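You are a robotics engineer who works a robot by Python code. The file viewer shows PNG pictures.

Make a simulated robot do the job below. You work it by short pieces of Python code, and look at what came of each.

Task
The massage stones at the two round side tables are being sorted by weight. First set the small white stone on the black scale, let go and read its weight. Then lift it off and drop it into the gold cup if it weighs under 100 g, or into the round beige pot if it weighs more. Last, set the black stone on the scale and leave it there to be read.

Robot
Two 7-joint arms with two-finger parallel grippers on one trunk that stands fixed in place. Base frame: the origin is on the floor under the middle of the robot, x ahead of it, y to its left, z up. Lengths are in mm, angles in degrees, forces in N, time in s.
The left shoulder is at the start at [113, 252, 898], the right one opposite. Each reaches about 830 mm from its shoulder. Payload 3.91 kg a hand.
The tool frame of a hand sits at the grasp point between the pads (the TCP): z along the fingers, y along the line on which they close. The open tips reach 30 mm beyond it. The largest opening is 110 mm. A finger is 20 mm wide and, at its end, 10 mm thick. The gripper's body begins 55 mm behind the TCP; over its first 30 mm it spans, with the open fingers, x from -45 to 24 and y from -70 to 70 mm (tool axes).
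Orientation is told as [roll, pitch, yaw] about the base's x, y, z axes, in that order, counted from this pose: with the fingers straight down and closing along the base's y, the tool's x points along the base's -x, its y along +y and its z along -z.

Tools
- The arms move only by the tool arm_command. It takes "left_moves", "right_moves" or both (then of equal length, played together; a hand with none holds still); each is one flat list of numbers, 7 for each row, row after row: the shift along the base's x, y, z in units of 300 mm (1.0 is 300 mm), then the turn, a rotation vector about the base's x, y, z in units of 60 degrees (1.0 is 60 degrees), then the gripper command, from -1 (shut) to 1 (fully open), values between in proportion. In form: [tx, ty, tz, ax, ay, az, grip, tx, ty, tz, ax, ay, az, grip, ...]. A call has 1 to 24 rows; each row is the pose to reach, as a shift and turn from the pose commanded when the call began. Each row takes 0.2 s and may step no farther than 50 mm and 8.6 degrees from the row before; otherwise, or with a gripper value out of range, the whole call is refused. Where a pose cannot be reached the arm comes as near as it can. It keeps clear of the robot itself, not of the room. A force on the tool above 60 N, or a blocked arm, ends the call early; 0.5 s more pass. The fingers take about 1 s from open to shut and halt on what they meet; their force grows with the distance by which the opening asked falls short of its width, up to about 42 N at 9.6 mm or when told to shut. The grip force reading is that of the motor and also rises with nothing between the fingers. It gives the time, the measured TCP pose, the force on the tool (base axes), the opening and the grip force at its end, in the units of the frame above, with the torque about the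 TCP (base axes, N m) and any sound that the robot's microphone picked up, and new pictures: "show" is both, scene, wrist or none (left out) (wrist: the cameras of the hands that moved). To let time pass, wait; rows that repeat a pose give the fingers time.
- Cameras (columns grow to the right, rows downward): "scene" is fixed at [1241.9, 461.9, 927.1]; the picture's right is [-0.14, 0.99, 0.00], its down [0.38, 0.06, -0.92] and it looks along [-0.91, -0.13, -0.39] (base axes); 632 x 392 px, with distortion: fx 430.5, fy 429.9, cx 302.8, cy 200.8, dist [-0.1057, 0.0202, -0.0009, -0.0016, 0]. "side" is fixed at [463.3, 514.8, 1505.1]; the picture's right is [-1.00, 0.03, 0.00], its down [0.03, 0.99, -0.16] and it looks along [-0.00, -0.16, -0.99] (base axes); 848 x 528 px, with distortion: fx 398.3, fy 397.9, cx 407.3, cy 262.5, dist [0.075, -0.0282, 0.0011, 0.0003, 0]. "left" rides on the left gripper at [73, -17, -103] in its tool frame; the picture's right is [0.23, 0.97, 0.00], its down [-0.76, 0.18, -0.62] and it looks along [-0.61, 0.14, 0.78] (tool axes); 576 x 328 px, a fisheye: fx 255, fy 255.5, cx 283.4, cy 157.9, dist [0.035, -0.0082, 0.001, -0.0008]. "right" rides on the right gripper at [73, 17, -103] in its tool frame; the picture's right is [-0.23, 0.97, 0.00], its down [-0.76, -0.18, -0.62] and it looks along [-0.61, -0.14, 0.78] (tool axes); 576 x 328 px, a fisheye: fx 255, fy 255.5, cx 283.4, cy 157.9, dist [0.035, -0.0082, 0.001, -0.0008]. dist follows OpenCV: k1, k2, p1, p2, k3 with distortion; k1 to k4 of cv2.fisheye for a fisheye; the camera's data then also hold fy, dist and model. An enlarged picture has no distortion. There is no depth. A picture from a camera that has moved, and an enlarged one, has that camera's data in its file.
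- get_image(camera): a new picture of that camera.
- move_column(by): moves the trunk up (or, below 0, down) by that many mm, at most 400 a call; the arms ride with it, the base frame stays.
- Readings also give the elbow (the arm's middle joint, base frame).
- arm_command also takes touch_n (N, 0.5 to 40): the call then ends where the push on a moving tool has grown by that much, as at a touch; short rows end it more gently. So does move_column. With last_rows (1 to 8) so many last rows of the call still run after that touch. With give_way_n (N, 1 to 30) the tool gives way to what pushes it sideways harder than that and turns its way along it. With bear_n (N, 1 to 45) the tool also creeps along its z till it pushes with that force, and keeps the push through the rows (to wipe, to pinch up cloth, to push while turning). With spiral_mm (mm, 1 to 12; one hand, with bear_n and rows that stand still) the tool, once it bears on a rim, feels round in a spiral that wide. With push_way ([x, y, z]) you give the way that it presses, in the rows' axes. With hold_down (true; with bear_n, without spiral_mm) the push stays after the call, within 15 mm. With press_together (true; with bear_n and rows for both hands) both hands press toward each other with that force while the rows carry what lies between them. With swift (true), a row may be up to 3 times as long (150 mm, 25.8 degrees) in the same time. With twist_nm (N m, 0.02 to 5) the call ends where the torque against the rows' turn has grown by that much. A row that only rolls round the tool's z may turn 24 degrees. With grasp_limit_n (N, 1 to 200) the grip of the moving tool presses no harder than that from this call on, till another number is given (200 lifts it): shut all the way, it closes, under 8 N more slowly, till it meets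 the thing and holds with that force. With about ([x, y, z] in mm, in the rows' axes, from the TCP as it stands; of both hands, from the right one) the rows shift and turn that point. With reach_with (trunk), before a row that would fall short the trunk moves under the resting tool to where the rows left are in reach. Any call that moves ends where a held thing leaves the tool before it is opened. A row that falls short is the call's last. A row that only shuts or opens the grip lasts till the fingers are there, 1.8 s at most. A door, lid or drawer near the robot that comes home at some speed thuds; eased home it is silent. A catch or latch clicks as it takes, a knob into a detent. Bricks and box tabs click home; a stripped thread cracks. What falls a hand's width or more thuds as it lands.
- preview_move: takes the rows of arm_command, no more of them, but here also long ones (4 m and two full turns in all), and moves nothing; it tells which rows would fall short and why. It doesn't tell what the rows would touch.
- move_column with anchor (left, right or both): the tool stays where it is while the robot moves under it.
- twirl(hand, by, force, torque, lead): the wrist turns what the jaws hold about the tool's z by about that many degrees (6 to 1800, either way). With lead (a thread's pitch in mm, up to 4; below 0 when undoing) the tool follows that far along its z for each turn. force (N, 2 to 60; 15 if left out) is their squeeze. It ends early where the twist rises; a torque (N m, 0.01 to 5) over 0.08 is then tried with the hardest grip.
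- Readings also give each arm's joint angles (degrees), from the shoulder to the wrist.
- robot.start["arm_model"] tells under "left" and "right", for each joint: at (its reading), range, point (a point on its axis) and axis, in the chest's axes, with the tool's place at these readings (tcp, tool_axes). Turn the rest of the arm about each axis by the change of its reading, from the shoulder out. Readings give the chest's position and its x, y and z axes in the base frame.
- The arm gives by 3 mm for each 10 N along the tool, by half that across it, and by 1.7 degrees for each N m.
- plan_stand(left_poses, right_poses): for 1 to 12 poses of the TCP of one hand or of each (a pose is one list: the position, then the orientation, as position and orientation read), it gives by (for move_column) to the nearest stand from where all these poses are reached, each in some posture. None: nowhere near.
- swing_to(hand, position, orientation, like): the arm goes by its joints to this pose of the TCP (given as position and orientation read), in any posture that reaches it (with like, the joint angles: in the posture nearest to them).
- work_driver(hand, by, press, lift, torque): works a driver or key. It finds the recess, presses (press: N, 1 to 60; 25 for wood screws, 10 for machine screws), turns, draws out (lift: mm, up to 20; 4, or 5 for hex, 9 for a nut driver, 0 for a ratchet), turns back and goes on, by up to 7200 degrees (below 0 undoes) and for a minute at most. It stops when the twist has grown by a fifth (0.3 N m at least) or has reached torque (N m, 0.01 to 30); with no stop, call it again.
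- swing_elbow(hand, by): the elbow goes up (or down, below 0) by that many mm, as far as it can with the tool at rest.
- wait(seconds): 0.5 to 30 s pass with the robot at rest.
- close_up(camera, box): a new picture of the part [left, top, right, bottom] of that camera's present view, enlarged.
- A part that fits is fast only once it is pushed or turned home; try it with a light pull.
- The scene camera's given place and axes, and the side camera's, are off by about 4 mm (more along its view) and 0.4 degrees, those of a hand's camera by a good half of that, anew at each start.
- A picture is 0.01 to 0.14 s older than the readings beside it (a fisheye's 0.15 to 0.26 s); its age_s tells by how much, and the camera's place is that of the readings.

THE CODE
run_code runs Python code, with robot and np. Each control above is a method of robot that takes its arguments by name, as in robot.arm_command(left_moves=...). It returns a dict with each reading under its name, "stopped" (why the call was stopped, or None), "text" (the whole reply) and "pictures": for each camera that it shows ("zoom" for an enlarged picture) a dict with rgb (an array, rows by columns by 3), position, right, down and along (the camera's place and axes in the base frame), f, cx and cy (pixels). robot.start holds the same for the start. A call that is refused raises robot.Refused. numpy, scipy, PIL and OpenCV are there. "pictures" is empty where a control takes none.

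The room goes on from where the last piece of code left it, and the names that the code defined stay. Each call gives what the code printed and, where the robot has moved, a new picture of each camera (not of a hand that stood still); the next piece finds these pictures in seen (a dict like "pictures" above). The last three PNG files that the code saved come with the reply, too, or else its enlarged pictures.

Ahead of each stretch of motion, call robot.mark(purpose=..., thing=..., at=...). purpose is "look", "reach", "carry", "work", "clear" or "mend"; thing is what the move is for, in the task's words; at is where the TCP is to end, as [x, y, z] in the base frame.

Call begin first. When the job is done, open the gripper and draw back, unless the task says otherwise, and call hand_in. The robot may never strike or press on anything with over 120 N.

Request:
begin()

```text
The code runs in /workdir/runs/start0.
time_s: 0.0
left_position: [368.1, 385.6, 838.2]
left_orientation: [0.0, 0.0, 0.0]
left_ft_force: [-0.3, 0.1, 0.2]
left_torque: [0.03, 0.03, 0.03]
left_grip_width: 109.9
left_gripper_force: 0.0
left_joint angles: [95.4, 82.8, -23.9, 131.9, 108.2, -115.2, 50.7]
left_elbow: [170.9, 578.8, 892.1]
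right_position: [496.0, 54.2, 861.0]
right_orientation: [0.0, 0.0, 0.0]
right_ft_force: [0.8, 0.1, -0.1]
right_torque: [0.02, -0.05, 0.0]
right_grip_width: 109.7
right_gripper_force: 0.1
right_joint angles: [145.8, 3.3, -80.9, 84.8, -76.3, 100.9, -96.0]
right_elbow: [437.4, -241.5, 983.7]
trunk travel left (down, up): [-161.0, 354.0]
chest position: [97.8, -0.1, 910.9]
chest axes: [[0.751, 0.0, -0.6603], [0.0, 1.0, 0.0], [0.6603, 0.0, 0.751]]
at 0 s; pictures: scene, right, left, side
```

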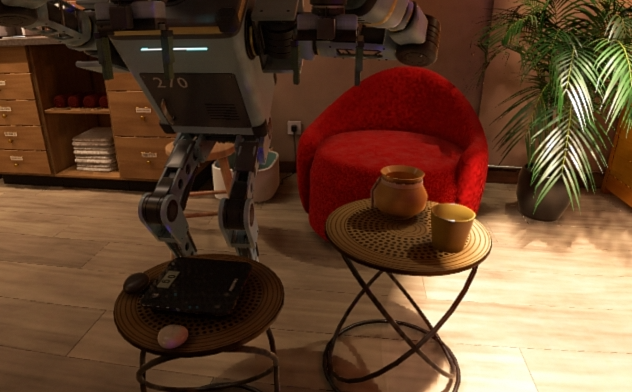

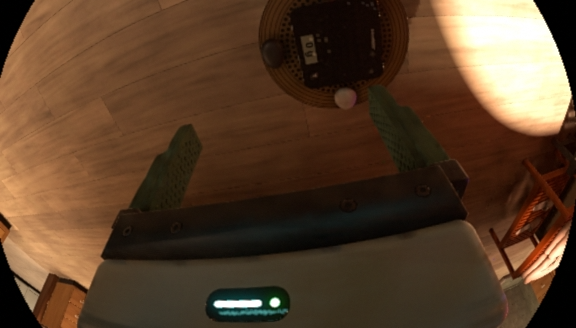

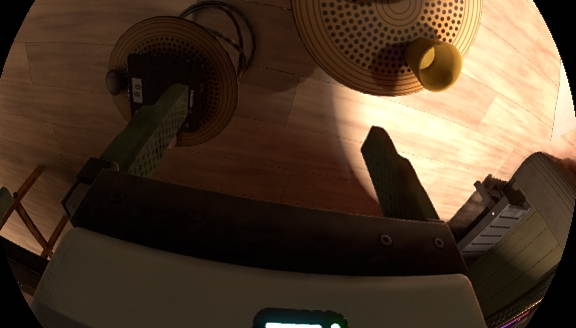

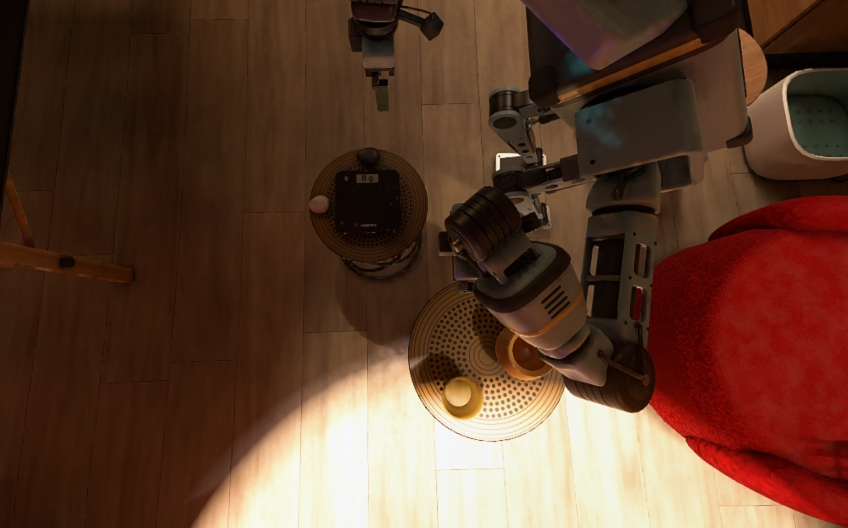

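```python
import json
from PIL import Image
S=robot.start
print(S.keys())
for k,v in S['pictures'].items():
    print(k,{a:(b if a!='rgb' else b.shape) for a,b in v.items()})
print(S['arm_model'])
Z={}
Z['side1']=robot.close_up(camera='side',box=[295,135,445,275])['pictures']['zoom']
Z['scene1']=robot.close_up(camera='scene',box=[100,240,300,370])['pictures']['zoom']
Z['right1']=robot.close_up(camera='right',box=[250,0,420,120])['pictures']['zoom']
for k,v in Z.items():
    print(k,{a:(b if a!='rgb' else b.shape) for a,b in v.items()})
```

```text
dict_keys(['stopped', 'text', 'time_s', 'left_position', 'left_orientation', 'left_ft_force', 'left_torque', 'left_grip_width', 'left_gripper_force', 'left_joint angles', 'left_elbow', 'right_position', 'right_orientation', 'right_ft_force', 'right_torque', 'right_grip_width', 'right_gripper_force', 'right_joint angles', 'right_elbow', 'trunk travel left (down, up)', 'chest position', 'chest axes', 'pictures', 'arm_model'])
scene {'position': array([1241.9,  461.9,  927.1]), 'right': array([-0.1426,  0.9898,  0.    ]), 'down': array([ 0.3832,  0.0552, -0.922 ]), 'along': array([-0.9126, -0.1315, -0.3872]), 'f': 430.5, 'cx': 302.8, 'cy': 200.8, 'fy': 429.9, 'dist': array([-0.1057,  0.0202, -0.0009, -0.0016,  0.    ]), 'model': 'radial', 'age_s': 0.083, 'rgb': (392, 632, 3)}
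right {'position': array([422.5,  71.8, 963.5]), 'right': array([0.2264, 0.9741, 0.0013]), 'down': array([ 0.7621, -0.1779,  0.6225]), 'along': array([ 0.6066, -0.14  , -0.7825]), 'f': 255.0, 'cx': 283.4, 'cy': 157.9, 'fy': 255.5, 'dist': array([ 0.035 , -0.0082,  0.001 , -0.0008]), 'model': 'fisheye', 'age_s': 0.177, 'rgb': (328, 576, 3)}
left {'position': array([295.6, 370. , 940.5]), 'right': array([-2.272e-01,  9.739e-01,  8.000e-04]), 'down': array([0.7622, 0.1772, 0.6226]), 'along': array([ 0.6062,  0.1421, -0.7825]), 'f': 255.0, 'cx': 283.4, 'cy': 157.9, 'fy': 255.5, 'dist': array([ 0.035 , -0.0082,  0.001 , -0.0008]), 'model': 'fisheye', 'age_s': 0.183, 'rgb': (328, 576, 3)}
side {'position': array([ 463.3,  514.8, 1505.1]), 'right': array([-0.9996,  0.0292,  0.    ]), 'down': array([ 0.0289,  0.986 , -0.1645]), 'along': array([-0.0048, -0.1644, -0.9864]), 'f': 398.3, 'cx': 407.3, 'cy': 262.5, 'fy': 397.9, 'dist': array([ 0.075 , -0.0282,  0.0011,  0.0003,  0.    ]), 'model': 'radial', 'age_s': 0.082, 'rgb': (528, 848, 3)}
{'left': {'at': [95.44, 82.83, -23.86, 131.93, 108.25, -115.17, 50.72], 'range': [[-66.0, 170.0], [-23.0, 147.0], [-147.0, 147.0], [2.0, 144.0], [-164.0, 164.0], [-115.0, 115.0], [-172.0, 172.0]], 'point': [[20.0, 182.0, 0.0], [20.0, 252.0, 0.0], [32.4, 351.1, 1.2], [70.7, 580.7, 32.4], [94.5, 533.0, 120.3], [125.8, 386.6, 266.0], [162.1, 386.6, 224.7]], 'axis': [[0.0, -1.0, 0.0], [-0.0949, 0.0, 0.9955], [-0.1242, -0.9922, -0.0118], [0.9417, -0.1141, -0.3166], [-0.1497, 0.7005, -0.6978], [-0.5811, -0.6333, -0.5111], [-0.6604, -0.0002, 0.7509]], 'slides': [False, False, False, False, False, False, False], 'tcp': [251.2, 386.7, 123.3], 'tool_axes': [[-0.7509, -0.0002, -0.6604], [-0.0002, 1.0, 0.0], [0.6604, 0.0002, -0.7509]]}, 'right': {'at': [145.76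, 3.33, -80.94, 84.84, -76.29, 100.85, -96.03], 'range': [[-66.0, 170.0], [-23.0, 147.0], [-147.0, 147.0], [2.0, 144.0], [-164.0, 164.0], [-115.0, 115.0], [-172.0, 172.0]], 'point': [[20.0, -182.0, 0.0], [20.0, -252.0, 0.0], [76.1, -257.8, 82.4], [204.0, -241.8, 278.7], [216.5, -150.1, 323.6], [206.6, 53.9, 367.4], [243.0, 53.9, 326.1]], 'axis': [[0.0, -1.0, 0.0], [0.8266, 0.0, -0.5627], [0.5618, -0.0581, 0.8252], [-0.8215, -0.1572, 0.5482], [-0.047, 0.9767, 0.2096], [-0.7468, 0.105, -0.6567], [0.6603, 0.0002, -0.751]], 'slides': [False, False, False, False, False, False, False], 'tcp': [332.1, 53.9, 224.7], 'tool_axes': [[-0.751, -0.0001, -0.6603], [-0.0002, 1.0, 0.0001], [0.6603, 0.0002, -0.751]]}}
side1 {'position': array([ 463.3,  514.8, 1505.1]), 'right': array([-0.9996,  0.0292,  0.    ]), 'down': array([ 0.0289,  0.986 , -0.1645]), 'along': array([-0.0048, -0.1644, -0.9864]), 'f': 1507.1, 'cx': 563.9, 'cy': 479.6, 'age_s': 0.082, 'rgb': (527, 848, 3)}
scene1 {'position': array([1241.9,  461.9,  927.1]), 'right': array([-0.1426,  0.9898,  0.    ]), 'down': array([ 0.3832,  0.0552, -0.922 ]), 'along': array([-0.9126, -0.1315, -0.3872]), 'f': 1222.1, 'cx': 619.0, 'cy': -111.7, 'age_s': 0.083, 'rgb': (389, 632, 3)}
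right1 {'position': array([422.5,  71.8, 963.5]), 'right': array([0.2264, 0.9741, 0.0013]), 'down': array([ 0.7621, -0.1779,  0.6225]), 'along': array([ 0.6066, -0.14  , -0.7825]), 'f': 696.5, 'cx': 103.9, 'cy': 612.2, 'age_s': 0.177, 'rgb': (576, 576, 3)}
at 0 s; pictures: 002_zoom.png, 003_zoom.png, 004_zoom.png
```

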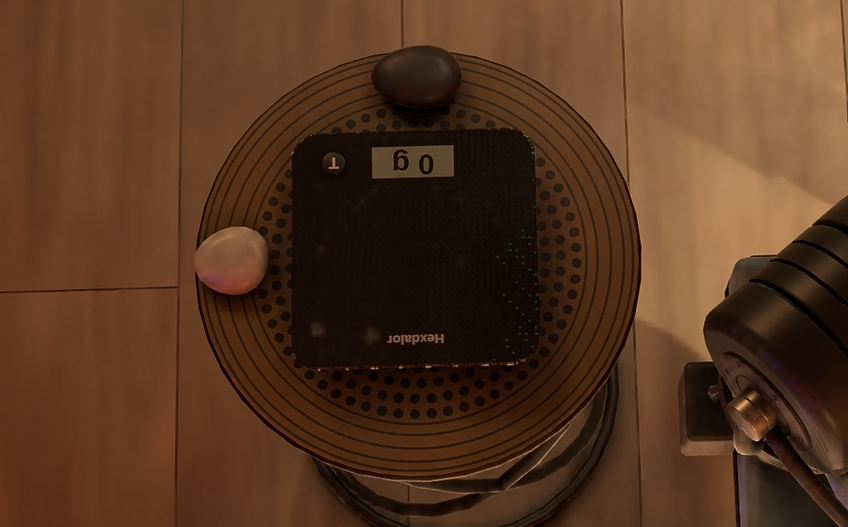

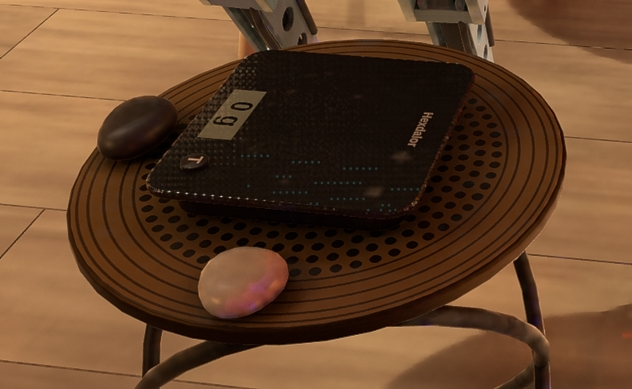

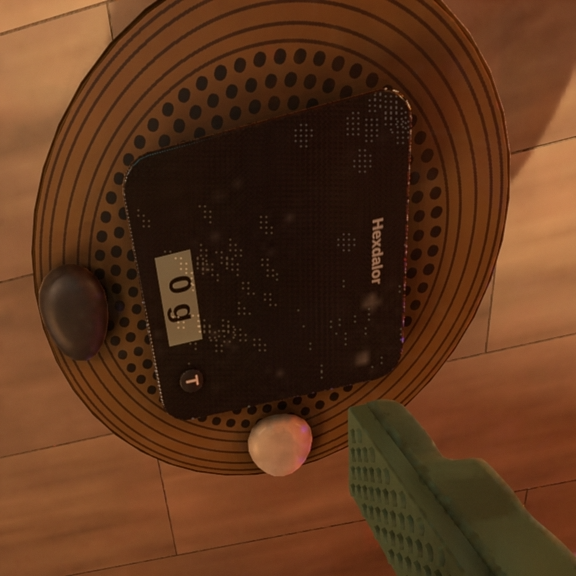

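```python
import cv2
from scipy.optimize import least_squares
def ray(P,u,v):
    if 'model' in P:
        K=np.array([[P['f'],0,P['cx']],[0,P['fy'],P['cy']],[0,0,1.]])
        pt=np.array([[[u,v]]],float)
        if P['model']=='fisheye': n=cv2.fisheye.undistortPoints(pt,K,np.array(P['dist']))[0,0]
        else: n=cv2.undistortPoints(pt,K,np.array(P['dist']))[0,0]
    else: n=[(u-P['cx'])/P['f'],(v-P['cy'])/P['f']]
    d=np.array(P['right'])*n[0]+np.array(P['down'])*n[1]+np.array(P['along'])
    return np.array(P['position'],float),d/np.linalg.norm(d)
def proj(P,X):
    X=np.atleast_2d(np.array(X,float))-P['position']
    c=np.stack([X@P['right'],X@P['down'],X@P['along']],1)
    if 'model' in P:
        K=np.array([[P['f'],0,P['cx']],[0,P['fy'],P['cy']],[0,0,1.]])
        if P['model']=='fisheye': return cv2.fisheye.projectPoints(c[None],np.zeros(3),np.zeros(3),K,np.array(P['dist']))[0][0]
        return cv2.projectPoints(c,np.zeros(3),np.zeros(3),K,np.array(P['dist']))[0][:,0]
    return np.stack([P['cx']+P['f']*c[:,0]/c[:,2],P['cy']+P['f']*c[:,1]/c[:,2]],1)
def onz(P,u,v,z):
    o,d=ray(P,u,v); return o+d*(z-o[2])/d[2]
def tri(*obs):
    A=np.zeros((3,3));b=np.zeros(3);R=[]
    for P,u,v in obs:
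        o,d=ray(P,u,v);M=np.eye(3)-np.outer(d,d);A+=M;b+=M@o;R.append((o,M))
    X=np.linalg.solve(A,b)
    return X.round(1),[round(float(np.linalg.norm(M@(X-o))),1) for o,M in R]
a,b,c=Z['side1'],Z['scene1'],Z['right1']
print('T',tri((a,333,163),(b,194,161),(c,191,381)))
print('disp corners')
print(tri((a,372,147),(b,198,138),(c,168,347)))
print(tri((a,454,145),(b,234,89),(c,154,257)))
print(tri((a,454,177),(b,266,91),(c,190,249)))
print(tri((a,372,179),(b,232,140),(c,202,340)))
print('H',tri((a,443,339),(b,428,114),(c,377,221)))
print('white',tri((a,231,260),(b,243,282),(c,280,444)))
print('black',tri((a,417,77),(b,137,128),(c,74,312)))
Z['side2']=robot.close_up(camera='side',box=[400,275,580,450])['pictures']['zoom']
Z['scene2']=robot.close_up(camera='scene',box=[320,155,500,280])['pictures']['zoom']
Z['left2']=robot.close_up(camera='left',box=[290,0,490,110])['pictures']['zoom']
```

```text
T (array([620.7,  94.3, 451.8]), [4.1, 3.1, 1.4])
disp corners
(array([592.5,  82.2, 449.6]), [3.8, 2.3, 1.7])
(array([532.1,  82.3, 450.7]), [4.3, 3.6, 0.9])
(array([532.5, 106.8, 451.3]), [4.7, 3.7, 1.2])
(array([592.7, 107. , 450.5]), [4.1, 2.5, 1.8])
H (array([543., 229., 450.]), [4.6, 3.0, 2.1])
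white (array([699.5, 159.1, 427.4]), [3.5, 2.3, 1.8])
black (array([559.9,  19.1, 429.8]), [4.0, 3.5, 1.3])
at 0 s; pictures: 005_zoom.png, 006_zoom.png, 007_zoom.png
```

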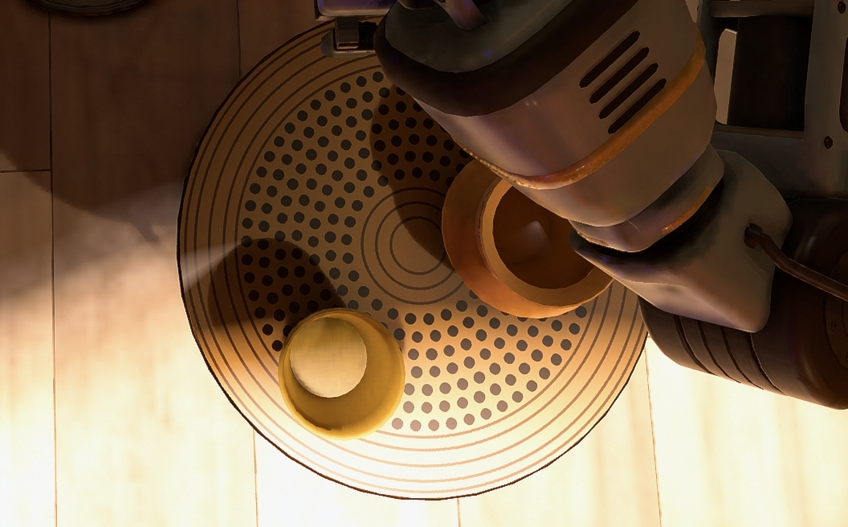

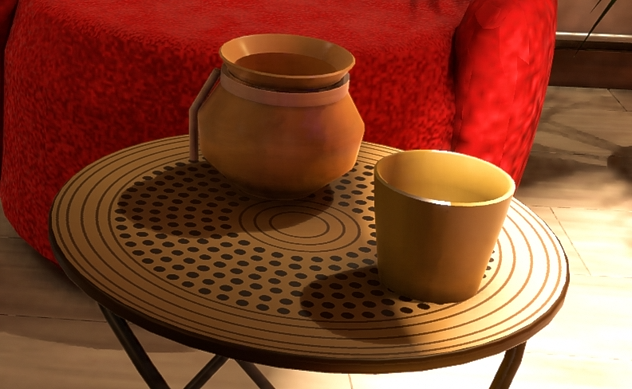

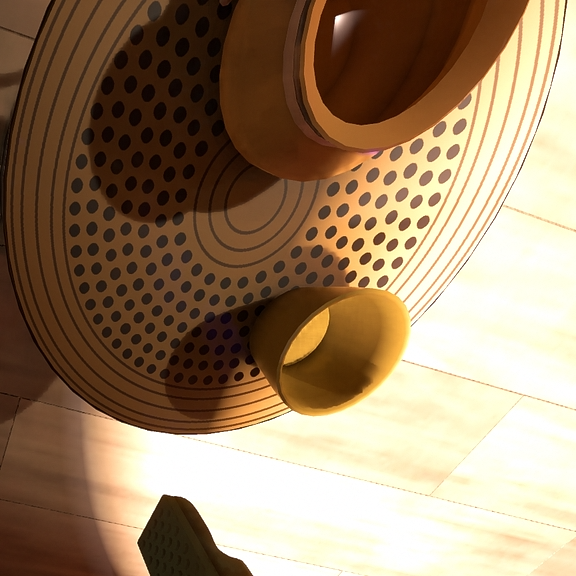

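```python
def fitcircle(obs,x0):
    def res(p):
        r=[]
        for P,pts in obs:
            for u,v in pts:
                X=onz(P,u,v,p[2]); r.append(np.hypot(X[0]-p[0],X[1]-p[1])-p[3])
        return r
    s=least_squares(res,x0); return s.x.round(1),np.round(s.fun,1)
a2,b2,c2=Z['side2'],Z['scene2'],Z['left2']
print('cup rim',fitcircle([(a2,[(278,375),(342,309),(405,375),(342,439)]),(b2,[(374,170),(515,187),(430,150),(455,206)]),(c2,[(410,320),(370,288),(279,385),(310,415)])],[340,600,600,45]))
print('pot rim',fitcircle([(a2,[(479,235),(545,306),(500,287),(590,295)]),(b2,[(220,52),(355,62),(285,34),(290,79)]),(c2,[(301,70),(360,151),(450,105),(528,0)])],[200,550,620,55]))
print('table2',fitcircle([(a2,[(178,250),(420,499),(250,425),(600,420),(220,110)]),(b2,[(50,212),(568,262),(340,360),(170,138)]),(c2,[(5,200),(180,433),(565,30),(450,285)])],[300,550,520,170]))
print('table1',fitcircle([(a,[(197,255),(640,255),(410,477),(340,65),(500,62)]),(b,[(67,215),(566,145),(280,331),(350,41)]),(c,[(34,250),(509,160),(240,474)])],[560,150,420,160]))
print('table2 centre',tri((a2,418,245),(b2,300,224),(c2,258,203)))
Z['w_side']=robot.close_up(camera='side',box=[298,190,346,220])['pictures']['zoom']
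Z['w_scene']=robot.close_up(camera='scene',box=[140,315,210,358])['pictures']['zoom']
Z['w_right']=robot.close_up(camera='right',box=[320,75,370,120])['pictures']['zoom']
```

```text
cup rim (array([341.7, 672.3, 538.1,  48.5]), array([-0.9, -3.4,  1.1,  1.7,  2.6, -2.4,  1.2,  1.5, -1. , -0.9, -0.4,
        1. ]))
pot rim (array([180.6, 568.4, 571. ,  56.7]), array([-0.5,  1.7,  4. , -1.1,  0.2, -3.1,  1.9,  2. , -2.6, -0.1, -2.2,
       -0.2]))
table2 (array([258.9, 584.9, 452.1, 203.9]), array([-0.3,  0.9,  2.1, -0.4, -3.1,  3.2, -3.5,  0.5, -0.2, -1.2,  0.7,
       -0.4,  1.8]))
table1 (array([561.7, 159.5, 419.3, 166.1]), array([-0. , -0.3,  3.2, -3. , -1.8,  4.7, -0.7, -0.1,  1.9, -0.1, -2.7,
       -1.1]))
table2 centre (array([262.5, 585.4, 456.1]), [2.3, 3.8, 2.7])
at 0 s; pictures: 008_zoom.png, 009_zoom.png, 010_zoom.png
```

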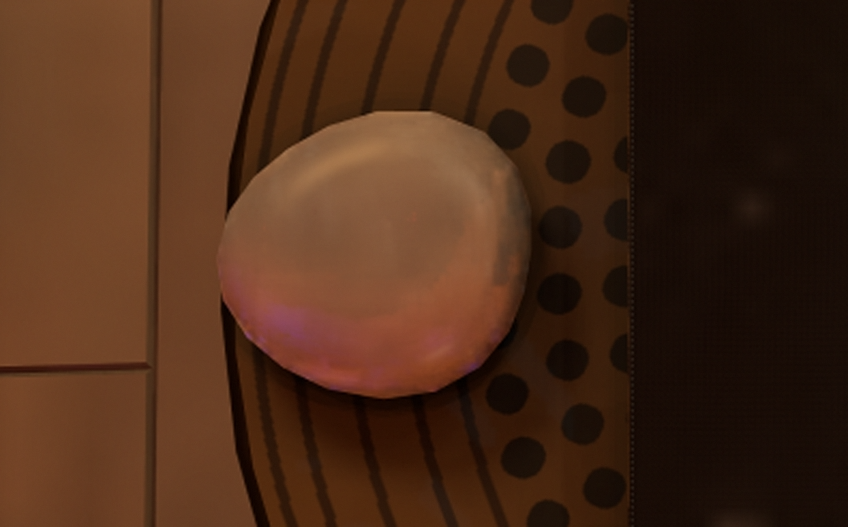

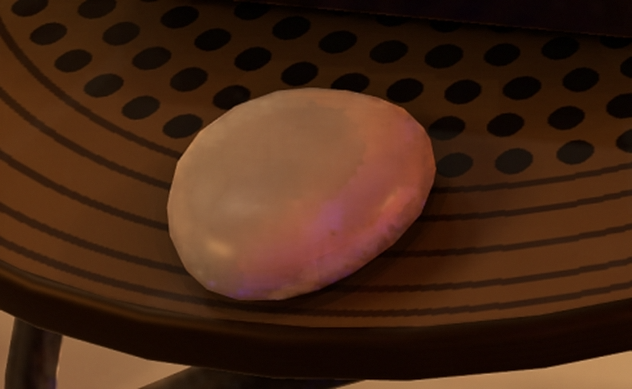

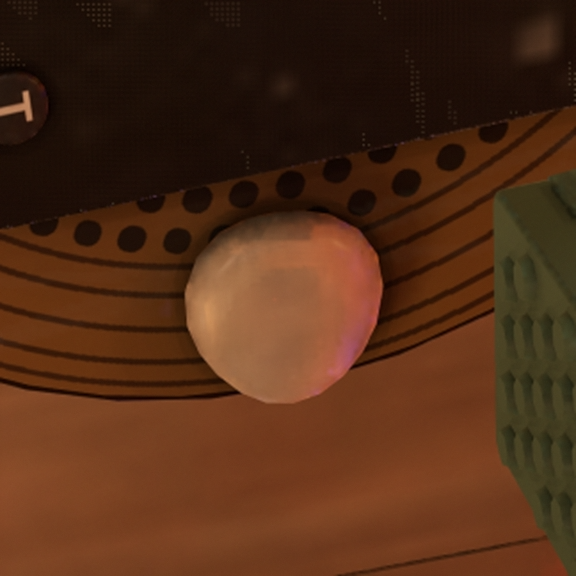

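```python
Z['b_side']=robot.close_up(camera='side',box=[344,142,392,172])['pictures']['zoom']
Z['b_scene']=robot.close_up(camera='scene',box=[105,262,175,305])['pictures']['zoom']
Z['b_right']=robot.close_up(camera='right',box=[250,30,300,75])['pictures']['zoom']
```

```text
at 0 s; pictures: 011_zoom.png, 012_zoom.png, 013_zoom.png
```

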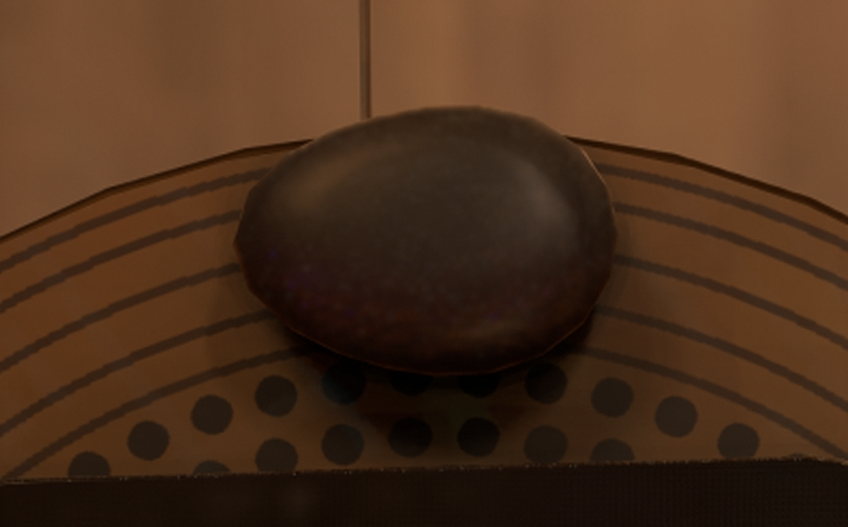

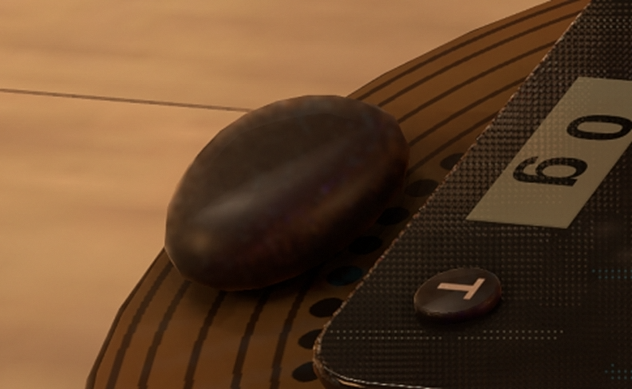

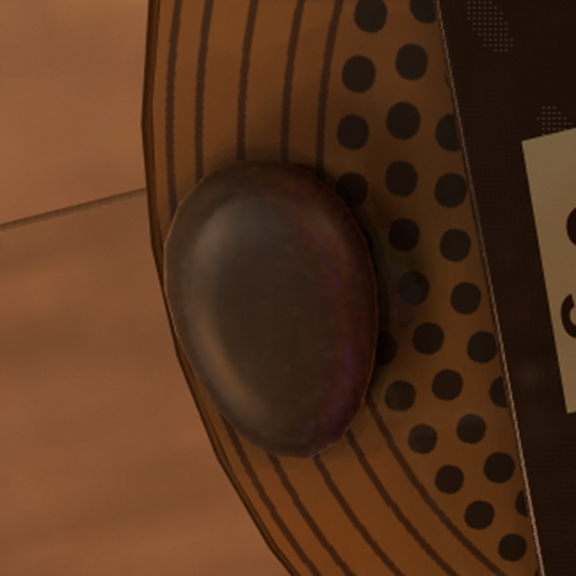

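```python
from scipy.spatial.transform import Rotation as Rot
def fitell(obs,x0,freeoff=True):
    n=len(obs)
    def res(p):
        cen=p[:3];ax=p[3:6];R=Rot.from_euler('z',p[6],degrees=True).as_matrix()
        r=[]
        for i,(P,pts) in enumerate(obs):
            off=p[7+3*i:10+3*i]
            for u,v in pts:
                o,d=ray(P,u,v);o=o+off
                o2=(R.T@(o-cen))/ax;d2=(R.T@d)/ax;d2/=np.linalg.norm(d2)
                q=o2-d2*(o2@d2);m=np.linalg.norm(q)
                nn=q/m/ax
                r.append((m-1)/np.linalg.norm(nn))
            r+=list(off*[0.1,0.1,0.25][i])
        return r
    s=least_squares(res,list(x0)+[0]*(3*n));return s.x.round(1),np.round(np.std(s.fun),2)
print('white',fitell([(Z['w_side'],[(218,262),(228,215),(275,155),(330,124),(400,111),(470,126),(517,168),(531,220),(520,310),(480,368),(435,392),(380,398),(320,385),(260,340),(225,298)]),
 (Z['w_scene'],[(167,208),(178,160),(215,120),(270,93),(320,88),(380,97),(420,122),(436,170),(420,212),(380,252),(320,288),(250,300),(205,288),(178,255)]),
 (Z['w_right'],[(186,305),(193,262),(230,228),(290,211),(340,219),(372,246),(383,290),(371,335),(335,380),(280,404),(235,389),(200,350)])],[700,159,428,27,24,12,0]))
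print('black',fitell([(Z['b_side'],[(235,243),(250,190),(310,142),(380,115),(450,106),(520,115),(580,150),(610,195),(616,240),(595,305),(540,356),(460,374),(380,366),(300,333),(250,288)]),
 (Z['b_scene'],[(165,235),(180,180),(215,135),(265,105),(320,95),(370,104),(400,125),(409,160),(398,195),(350,245),(290,280),(235,291),(190,280)]),
 (Z['b_right'],[(164,265),(178,205),(215,168),(260,159),(310,167),(355,210),(377,280),(376,360),(350,430),(305,459),(255,445),(205,395),(175,330)])],[560,19,430,33,24,14,0]))
for nm,P,pts in [('side',a,[(291,131),(536,127),(540,364),(293,368)]),('right',c,[(166,425),(120,162),(413,82),(402,373)])]:
    print(nm,[onz(P,u,v,450.5).round(1) for u,v in pts])
print('table dots', tri((Z['w_side'],560,227),(Z['w_right'],290,184)))
for yaw in (0,90,-90):
  for hand in ('left','right'):
    for nm,p in [('white',[700,159,442]),('scale',[562,165,475]),('black',[560,19,442]),('cup',[342,672,560]),('pot',[181,568,600])]:
        r=robot.plan_stand(**{hand+'_poses':[p+[0,0,yaw]]})
        print(yaw,hand,nm,r['text'][:200].replace('\n',' | '))
```

```text
white (array([ 6.997e+02,  1.584e+02,  4.263e+02,  2.770e+01,  2.590e+01,
        1.250e+01,  1.150e+01,  7.000e-01, -4.600e+00, -1.400e+00,
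        1.000e-01,  1.100e+00, -3.900e+00, -1.000e-01,  6.000e-01,
        9.000e-01]), np.float64(0.65))
black (array([ 5.592e+02,  1.960e+01,  4.328e+02,  3.410e+01,  2.470e+01,
        1.540e+01, -5.000e-01, -5.000e-01, -4.100e+00,  1.700e+00,
       -2.300e+00,  2.100e+00, -5.000e-01,  5.000e-01,  3.000e-01,
       -2.000e-01]), np.float64(0.62))
side [array([651.8,  72.5, 450.5]), array([471. ,  74.6, 450.5]), array([472.9, 254.3, 450.5]), array([650.3, 252.1, 450.5])]
right [array([650.4,  68.9, 450.5]), array([474.1,  70.7, 450.5]), array([474.4, 246.5, 450.5]), array([650.1, 245.9, 450.5])]
table dots (array([665.9, 160.6, 429.4]), [1.6, 1.6])
0 left white by: -100.0
0 left scale by: 0.0
0 left black by: -100.0
0 left cup by: 0.0
0 left pot by: 0.0
0 right white by: None
0 right scale by: None
0 right black by: -100.0
0 right cup by: None
0 right pot by: None
90 left white by: -100.0
90 left scale by: 0.0
90 left black by: -100.0
90 left cup by: 0.0
90 left pot by: 0.0
90 right white by: None
90 right scale by: None
90 right black by: -100.0
90 right cup by: None
90 right pot by: None
-90 left white by: -100.0
-90 left scale by: 0.0
-90 left black by: -100.0
-90 left cup by: 0.0
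-90 left pot by: 0.0
-90 right white by: None
-90 right scale by: None
-90 right black by: -100.0
-90 right cup by: None
-90 right pot by: None
at 0 s; pictures: scene, side
```

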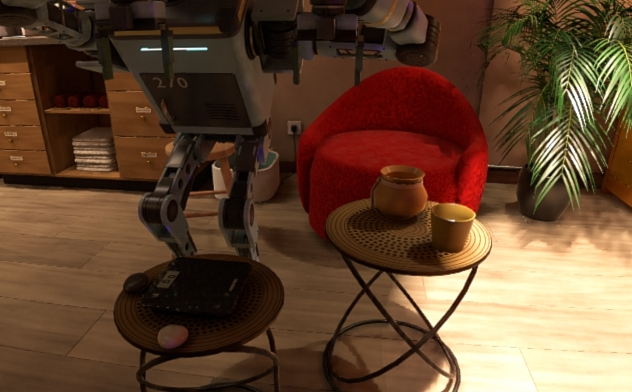

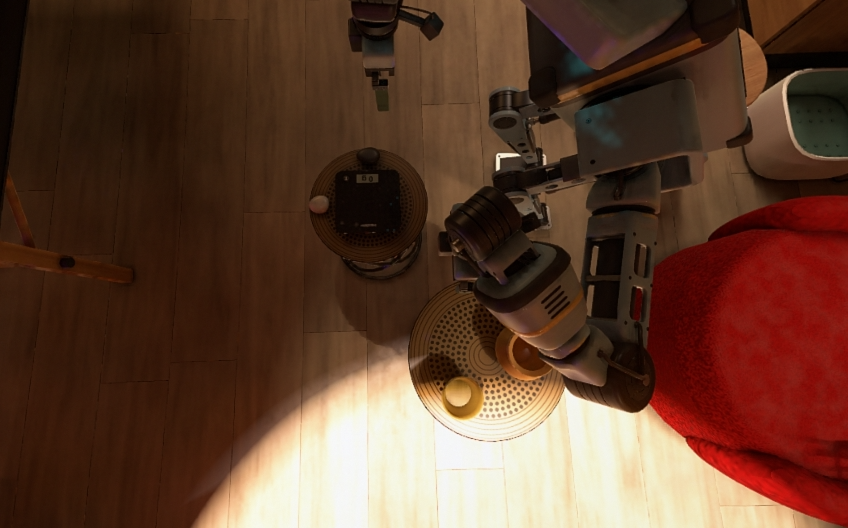

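```python
Z['f_scene']=robot.close_up(camera='scene',box=[260,0,400,100])['pictures']['zoom']
Z['f_scene2']=robot.close_up(camera='scene',box=[70,0,210,110])['pictures']['zoom']
Z['f_side']=robot.close_up(camera='side',box=[330,0,460,120])['pictures']['zoom']
print(proj(Z['f_scene'],[[368.1,385.6-55,838.2-30],[368.1,385.6+55,838.2-30],[368.1,385.6+55,838.2],[368.1,385.6+55,838.2+55],[368.1,385.6+65,838.2]]))
for poses in ([[700,159,442,0,0,0],[562,165,470,0,0,0],[560,19,442,0,0,0],[342,672,540,0,0,0],[181,568,580,0,0,0]],):
    print(robot.plan_stand(left_poses=poses)['text'])
for p in ([560,19,442,0,0,0],[560,140,470,0,0,0],[560,155,470,0,0,0],[560,155,470,15,0,0],[560,155,470,0,-15,0],[560,19,442,0,-15,0]):
    print(p,robot.plan_stand(right_poses=[p])['text'])
```

```text
[[201.29141303 334.8146852 ]
 [405.9560699  338.88844187]
 [408.66652174 280.19952571]
 [413.83675758 168.24935773]
 [427.8883453  280.48943161]]
by: -100.0
[560, 19, 442, 0, 0, 0] by: -100.0
[560, 140, 470, 0, 0, 0] by: -100.0
[560, 155, 470, 0, 0, 0] by: None
[560, 155, 470, 15, 0, 0] by: -100.0
[560, 155, 470, 0, -15, 0] by: -100.0
[560, 19, 442, 0, -15, 0] by: -100.0
at 0 s; pictures: scene, side, 045_zoom.png, 046_zoom.png, 047_zoom.png
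```

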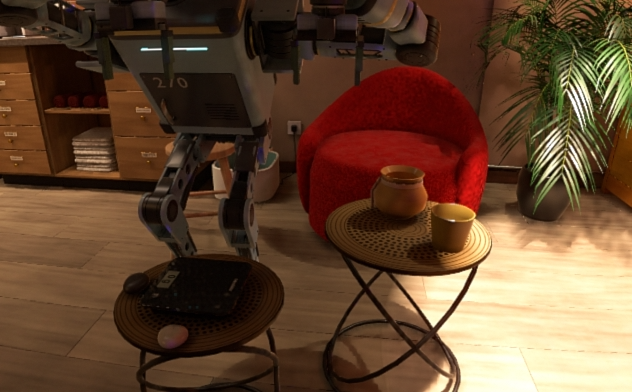

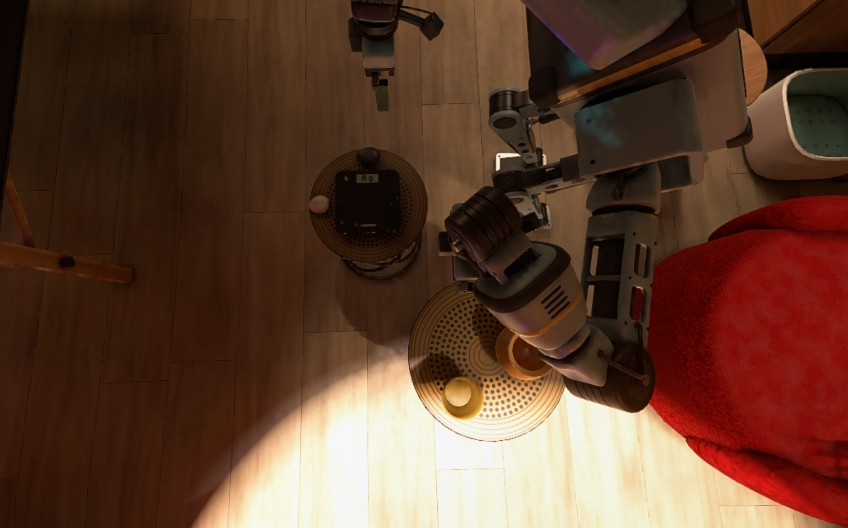

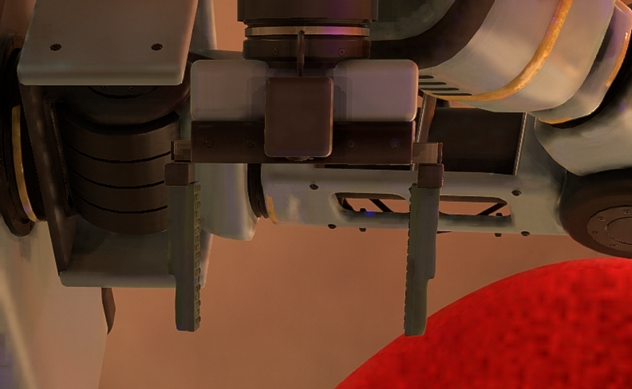

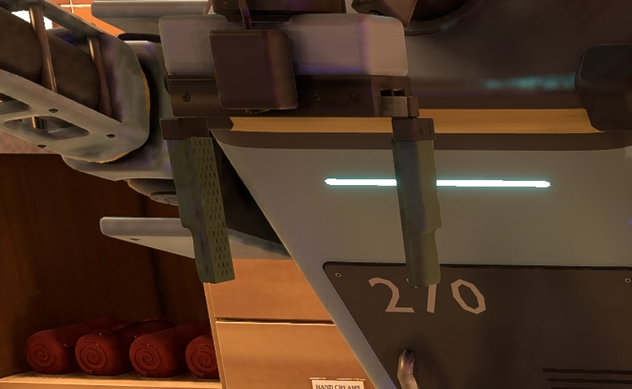

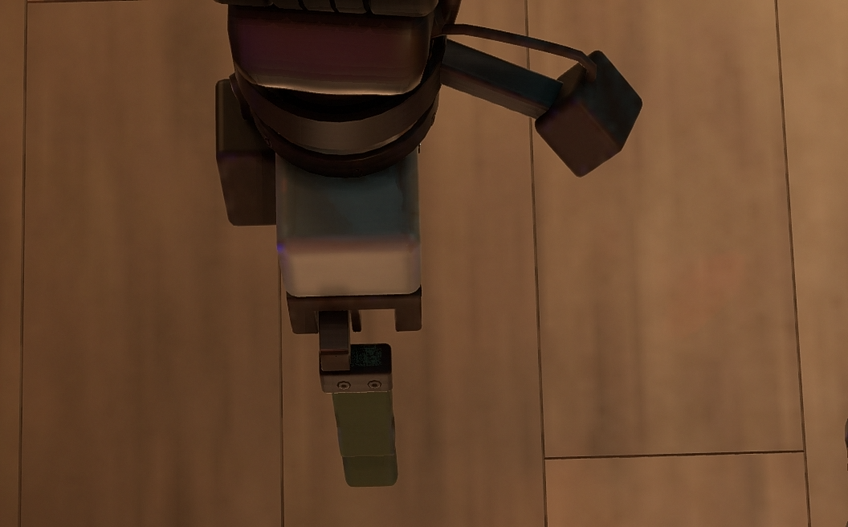

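```python
robot.mark(purpose='reach',thing='small white stone',at=[368,386,718])
r=robot.move_column(by=-120,anchor='right')
print(r['text'])
```

```text
time_s: 1.3
left_position: [368.8, 384.7, 806.0]
left_orientation: [0.0, 0.0, 0.0]
left_ft_force: [0.5, 0.3, 0.4]
left_torque: [-0.04, 0.02, 0.02]
left_grip_width: 109.9
left_gripper_force: 0.1
left_joint angles: [99.1, 85.4, -25.2, 133.2, 110.2, -113.7, 50.6]
left_elbow: [169.0, 582.8, 866.2]
right_position: [496.0, 54.5, 860.8]
right_orientation: [0.0, 0.0, 0.0]
right_ft_force: [0.3, 0.0, -0.8]
right_torque: [-0.02, 0.02, -0.01]
right_grip_width: 109.7
right_gripper_force: 0.0
right_joint angles: [150.7, 2.7, -78.1, 83.6, -73.6, 104.0, -95.2]
right_elbow: [441.2, -236.1, 968.0]
right hand out of reach, approached as far as the arm can: row 1
trunk travel left (down, up): [-129.0, 386.0]
chest position: [108.2, -0.1, 875.5]
chest axes: [[0.7282, 0.0, -0.6854], [0.0, 1.0, -0.0001], [0.6854, 0.0001, 0.7282]]
at 1 s; pictures: scene, left, side
```

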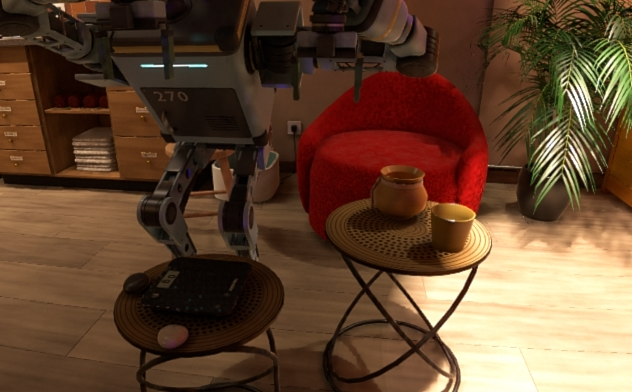

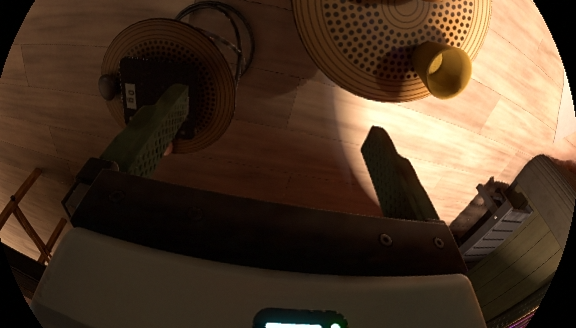

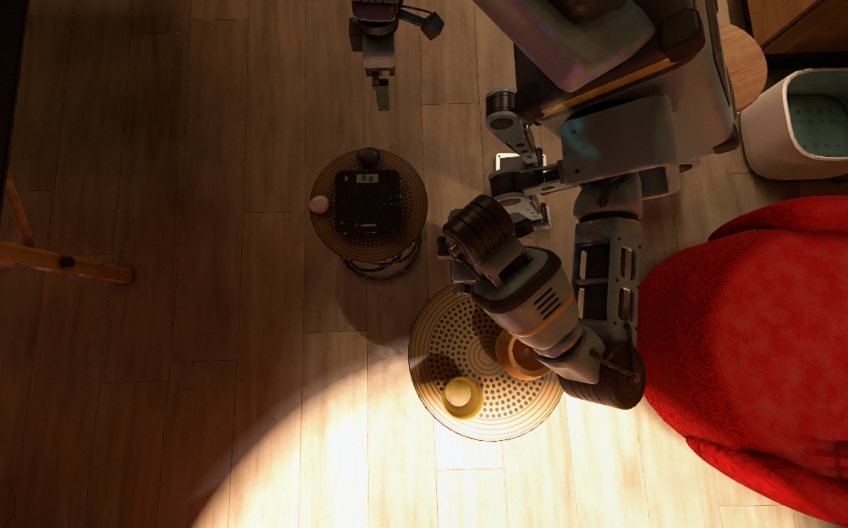

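```python
from scipy.interpolate import CubicSpline, PchipInterpolator
last=r
def Rm(o): return Rot.from_euler('xyz',o,degrees=True)
cmd={'left':[np.array(r['left_position']),np.array([0.,0,0]),1.0],'right':[np.array(r['right_position']),np.array([0.,0,0]),1.0]}
def g(w): return float(np.clip(w/55-1,-1,1))
def rows_for(hand,wps,n=None,vmax=42,ease=True,start=None):
    """wps: list of (pos, rpy, grip); smooth path through them"""
    p0,o0,g0=start or cmd[hand]
    R0=Rm(o0)
    Q=[np.r_[p0,0,0,0,g0]]+[np.r_[p,(Rm(o)*R0.inv()).as_rotvec(degrees=True),gg] for p,o,gg in wps]
    Q=np.array(Q,float)
    d=np.maximum(np.linalg.norm(np.diff(Q[:,:3],axis=0),axis=1),np.linalg.norm(np.diff(Q[:,3:6],axis=0),axis=1)*5.8)+1e-3
    s=np.r_[0,np.cumsum(d)]
    f=PchipInterpolator(s,Q)
    ss=np.linspace(0,s[-1],400);F=f(ss)
    dd=np.maximum(np.linalg.norm(np.diff(F[:,:3],axis=0),axis=1),np.linalg.norm(np.diff(F[:,3:6],axis=0),axis=1)*5.8)+1e-6
    L=np.r_[0,np.cumsum(dd)]
    if n is None: n=max(2,int(np.ceil(L[-1]/vmax+(2 if ease else 0))))
    w=np.ones(n)
    if ease:
        k=np.arange(n);w=np.minimum(1,np.minimum((k+1)/2.0,(n-k)/3.0))
    t=np.cumsum(w)/w.sum()*L[-1]
    P=f(np.interp(t,L,ss))
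    out=np.c_[(P[:,:3]-p0)/300,P[:,3:6]/60,np.clip(P[:,6],-1,1)]
    return out,P
def prev(hand,wps,**k):
    rows,P=rows_for(hand,wps,**k)
    r=robot.preview_move(**{hand+'_moves':rows.ravel().tolist()});print(len(rows),r['text']);return r
def go(hand,wps,n=None,vmax=42,ease=True,**k):
    global last
    rows,P=rows_for(hand,wps,n=n,vmax=vmax,ease=ease)
    r=robot.arm_command(**{hand+'_moves':rows.ravel().tolist()},**k);last=r
    p,o,gg=wps[-1]
    if r['stopped'] or np.linalg.norm(np.array(r[hand+'_position'])-p)>4:
        cmd[hand]=[np.array(r[hand+'_position']),np.array(r[hand+'_orientation']),gg]
    else: cmd[hand]=[np.array(p,float),np.array(o,float),gg]
    print('stopped',r['stopped']);print('\n'.join(l for l in r['text'].split('\n') if not l.startswith(('right_' if hand=='left' else 'left_'))))
    return r
prev('left',[([660,185,590],[0,0,0],g(80)),([700,158,500],[0,0,0],g(80)),([700,158,445],[0,0,0],g(80))])
prev('right',[([559,20,520],[0,0,0],g(62)),([559,20,447],[0,0,0],g(62)),([559,25,500],[0,0,0],g(62)),([560,160,480],[0,0,0],g(62))])
```

```text
16 every row is in reach
17 right hand would fall short: row 16, 17 (row 16: the arm would meet the robot's body; short by 17.0 mm and 0.0 degrees; no clear posture reaches the last pose from here; it does with the tool turned by [11.0, -11.0, 0.0] degrees about the base axes; with reach_with the robot looks for a place from which the rows are in reach)
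at 1 s; pictures: scene, side
```

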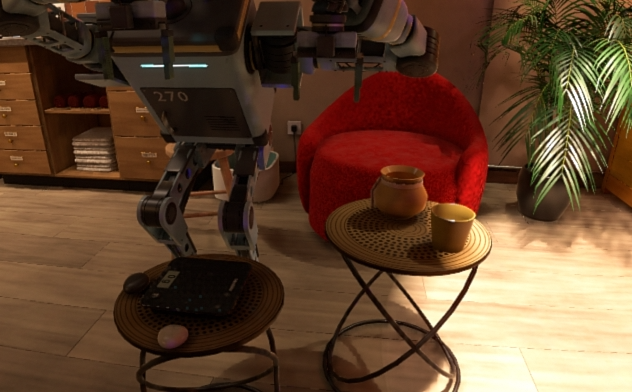

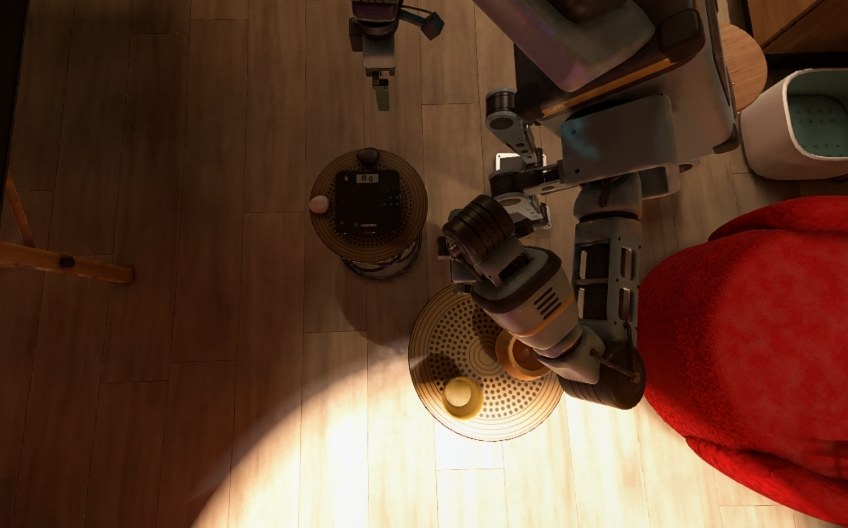

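```python
G=g(80)
prev('left',[([660,185,590],[0,0,0],G),([706,158,500],[0,0,0],G),([706,158,438],[0,0,0],G)])
prev('left',[([660,185,590],[0,0,0],G),([715,158,500],[0,0,0],G),([715,158,430],[0,0,0],G)])
prev('left',[([559,30,540],[0,0,0],G),([559,20,442],[0,0,0],G)])
prev('left',[([562,165,540],[0,0,0],G),([562,165,470],[0,0,0],G),([500,300,620],[0,0,0],G),([342,672,620],[0,0,0],G),([342,672,530],[0,0,0],G)],n=24)
prev('left',[([562,165,540],[0,0,0],G),([562,165,470],[0,0,0],G),([500,300,640],[0,0,0],G),([181,568,660],[0,0,0],G),([181,568,580],[0,0,0],G)],n=24)
```

```text
17 every row is in reach
17 every row is in reach
17 left hand would fall short: row 8, 9, 10, 11, 12, 13, 14, 15, 16, 17 (row 8: the arm would meet the other arm; short by 27.0 mm and 0.0 degrees; another posture of the arm reaches the last pose; with reach_with the robot looks for a place from which the rows are in reach)
24 every row is in reach
24 every row is in reach
at 1 s; pictures: scene, side
```

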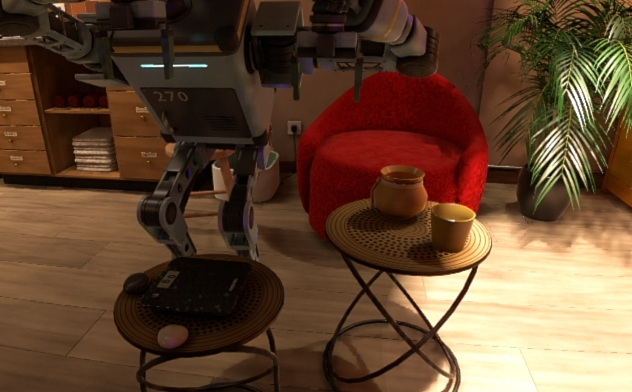

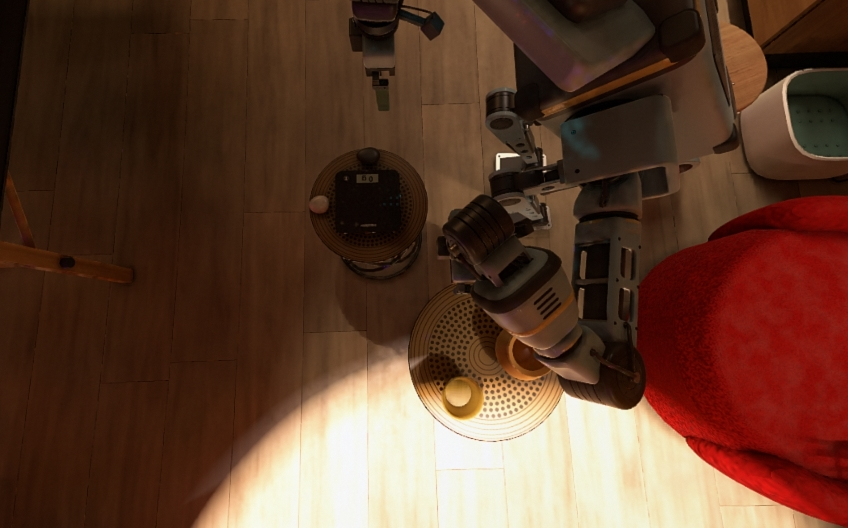

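```python
robot.mark(purpose='reach',thing='small white stone',at=[700,158,500])
r=go('left',[([660,190,600],[0,0,0],g(80)),([700,158,500],[0,0,0],g(76))],show='both')
L1=r['pictures']['left']
uv=proj(L1,[[700,158,428]])[0];print(uv)
Z['w_l']=robot.close_up(camera='left',box=[int(uv[0]-90),max(0,int(uv[1]-80)),int(uv[0]+90),int(uv[1]+100)])['pictures']['zoom']
Z['w_sc2']=robot.close_up(camera='scene',box=[110,260,250,360])['pictures']['zoom']
```

```text
stopped None
time_s: 4.9
left_position: [700.0, 158.8, 498.1]
left_orientation: [0.1, 0.3, 0.0]
left_ft_force: [0.5, -0.1, -0.8]
left_torque: [-0.01, -0.01, 0.0]
left_grip_width: 76.0
left_gripper_force: 0.1
left_joint angles: [113.2, 13.9, -81.4, 48.0, 73.0, -79.9, 34.1]
left_elbow: [431.4, 303.5, 751.8]
left joints allow a turn about the tool's z of: [200.0, -140.0]
trunk travel left (down, up): [-129.0, 386.0]
chest position: [108.5, 0.8, 876.1]
chest axes: [[0.7278, 0.0, -0.6858], [0.0, 1.0, 0.0], [0.6858, -0.0001, 0.7278]]
[283.01893478  91.8625169 ]
at 5 s; pictures: scene, left, side, 068_zoom.png, 069_zoom.png
```

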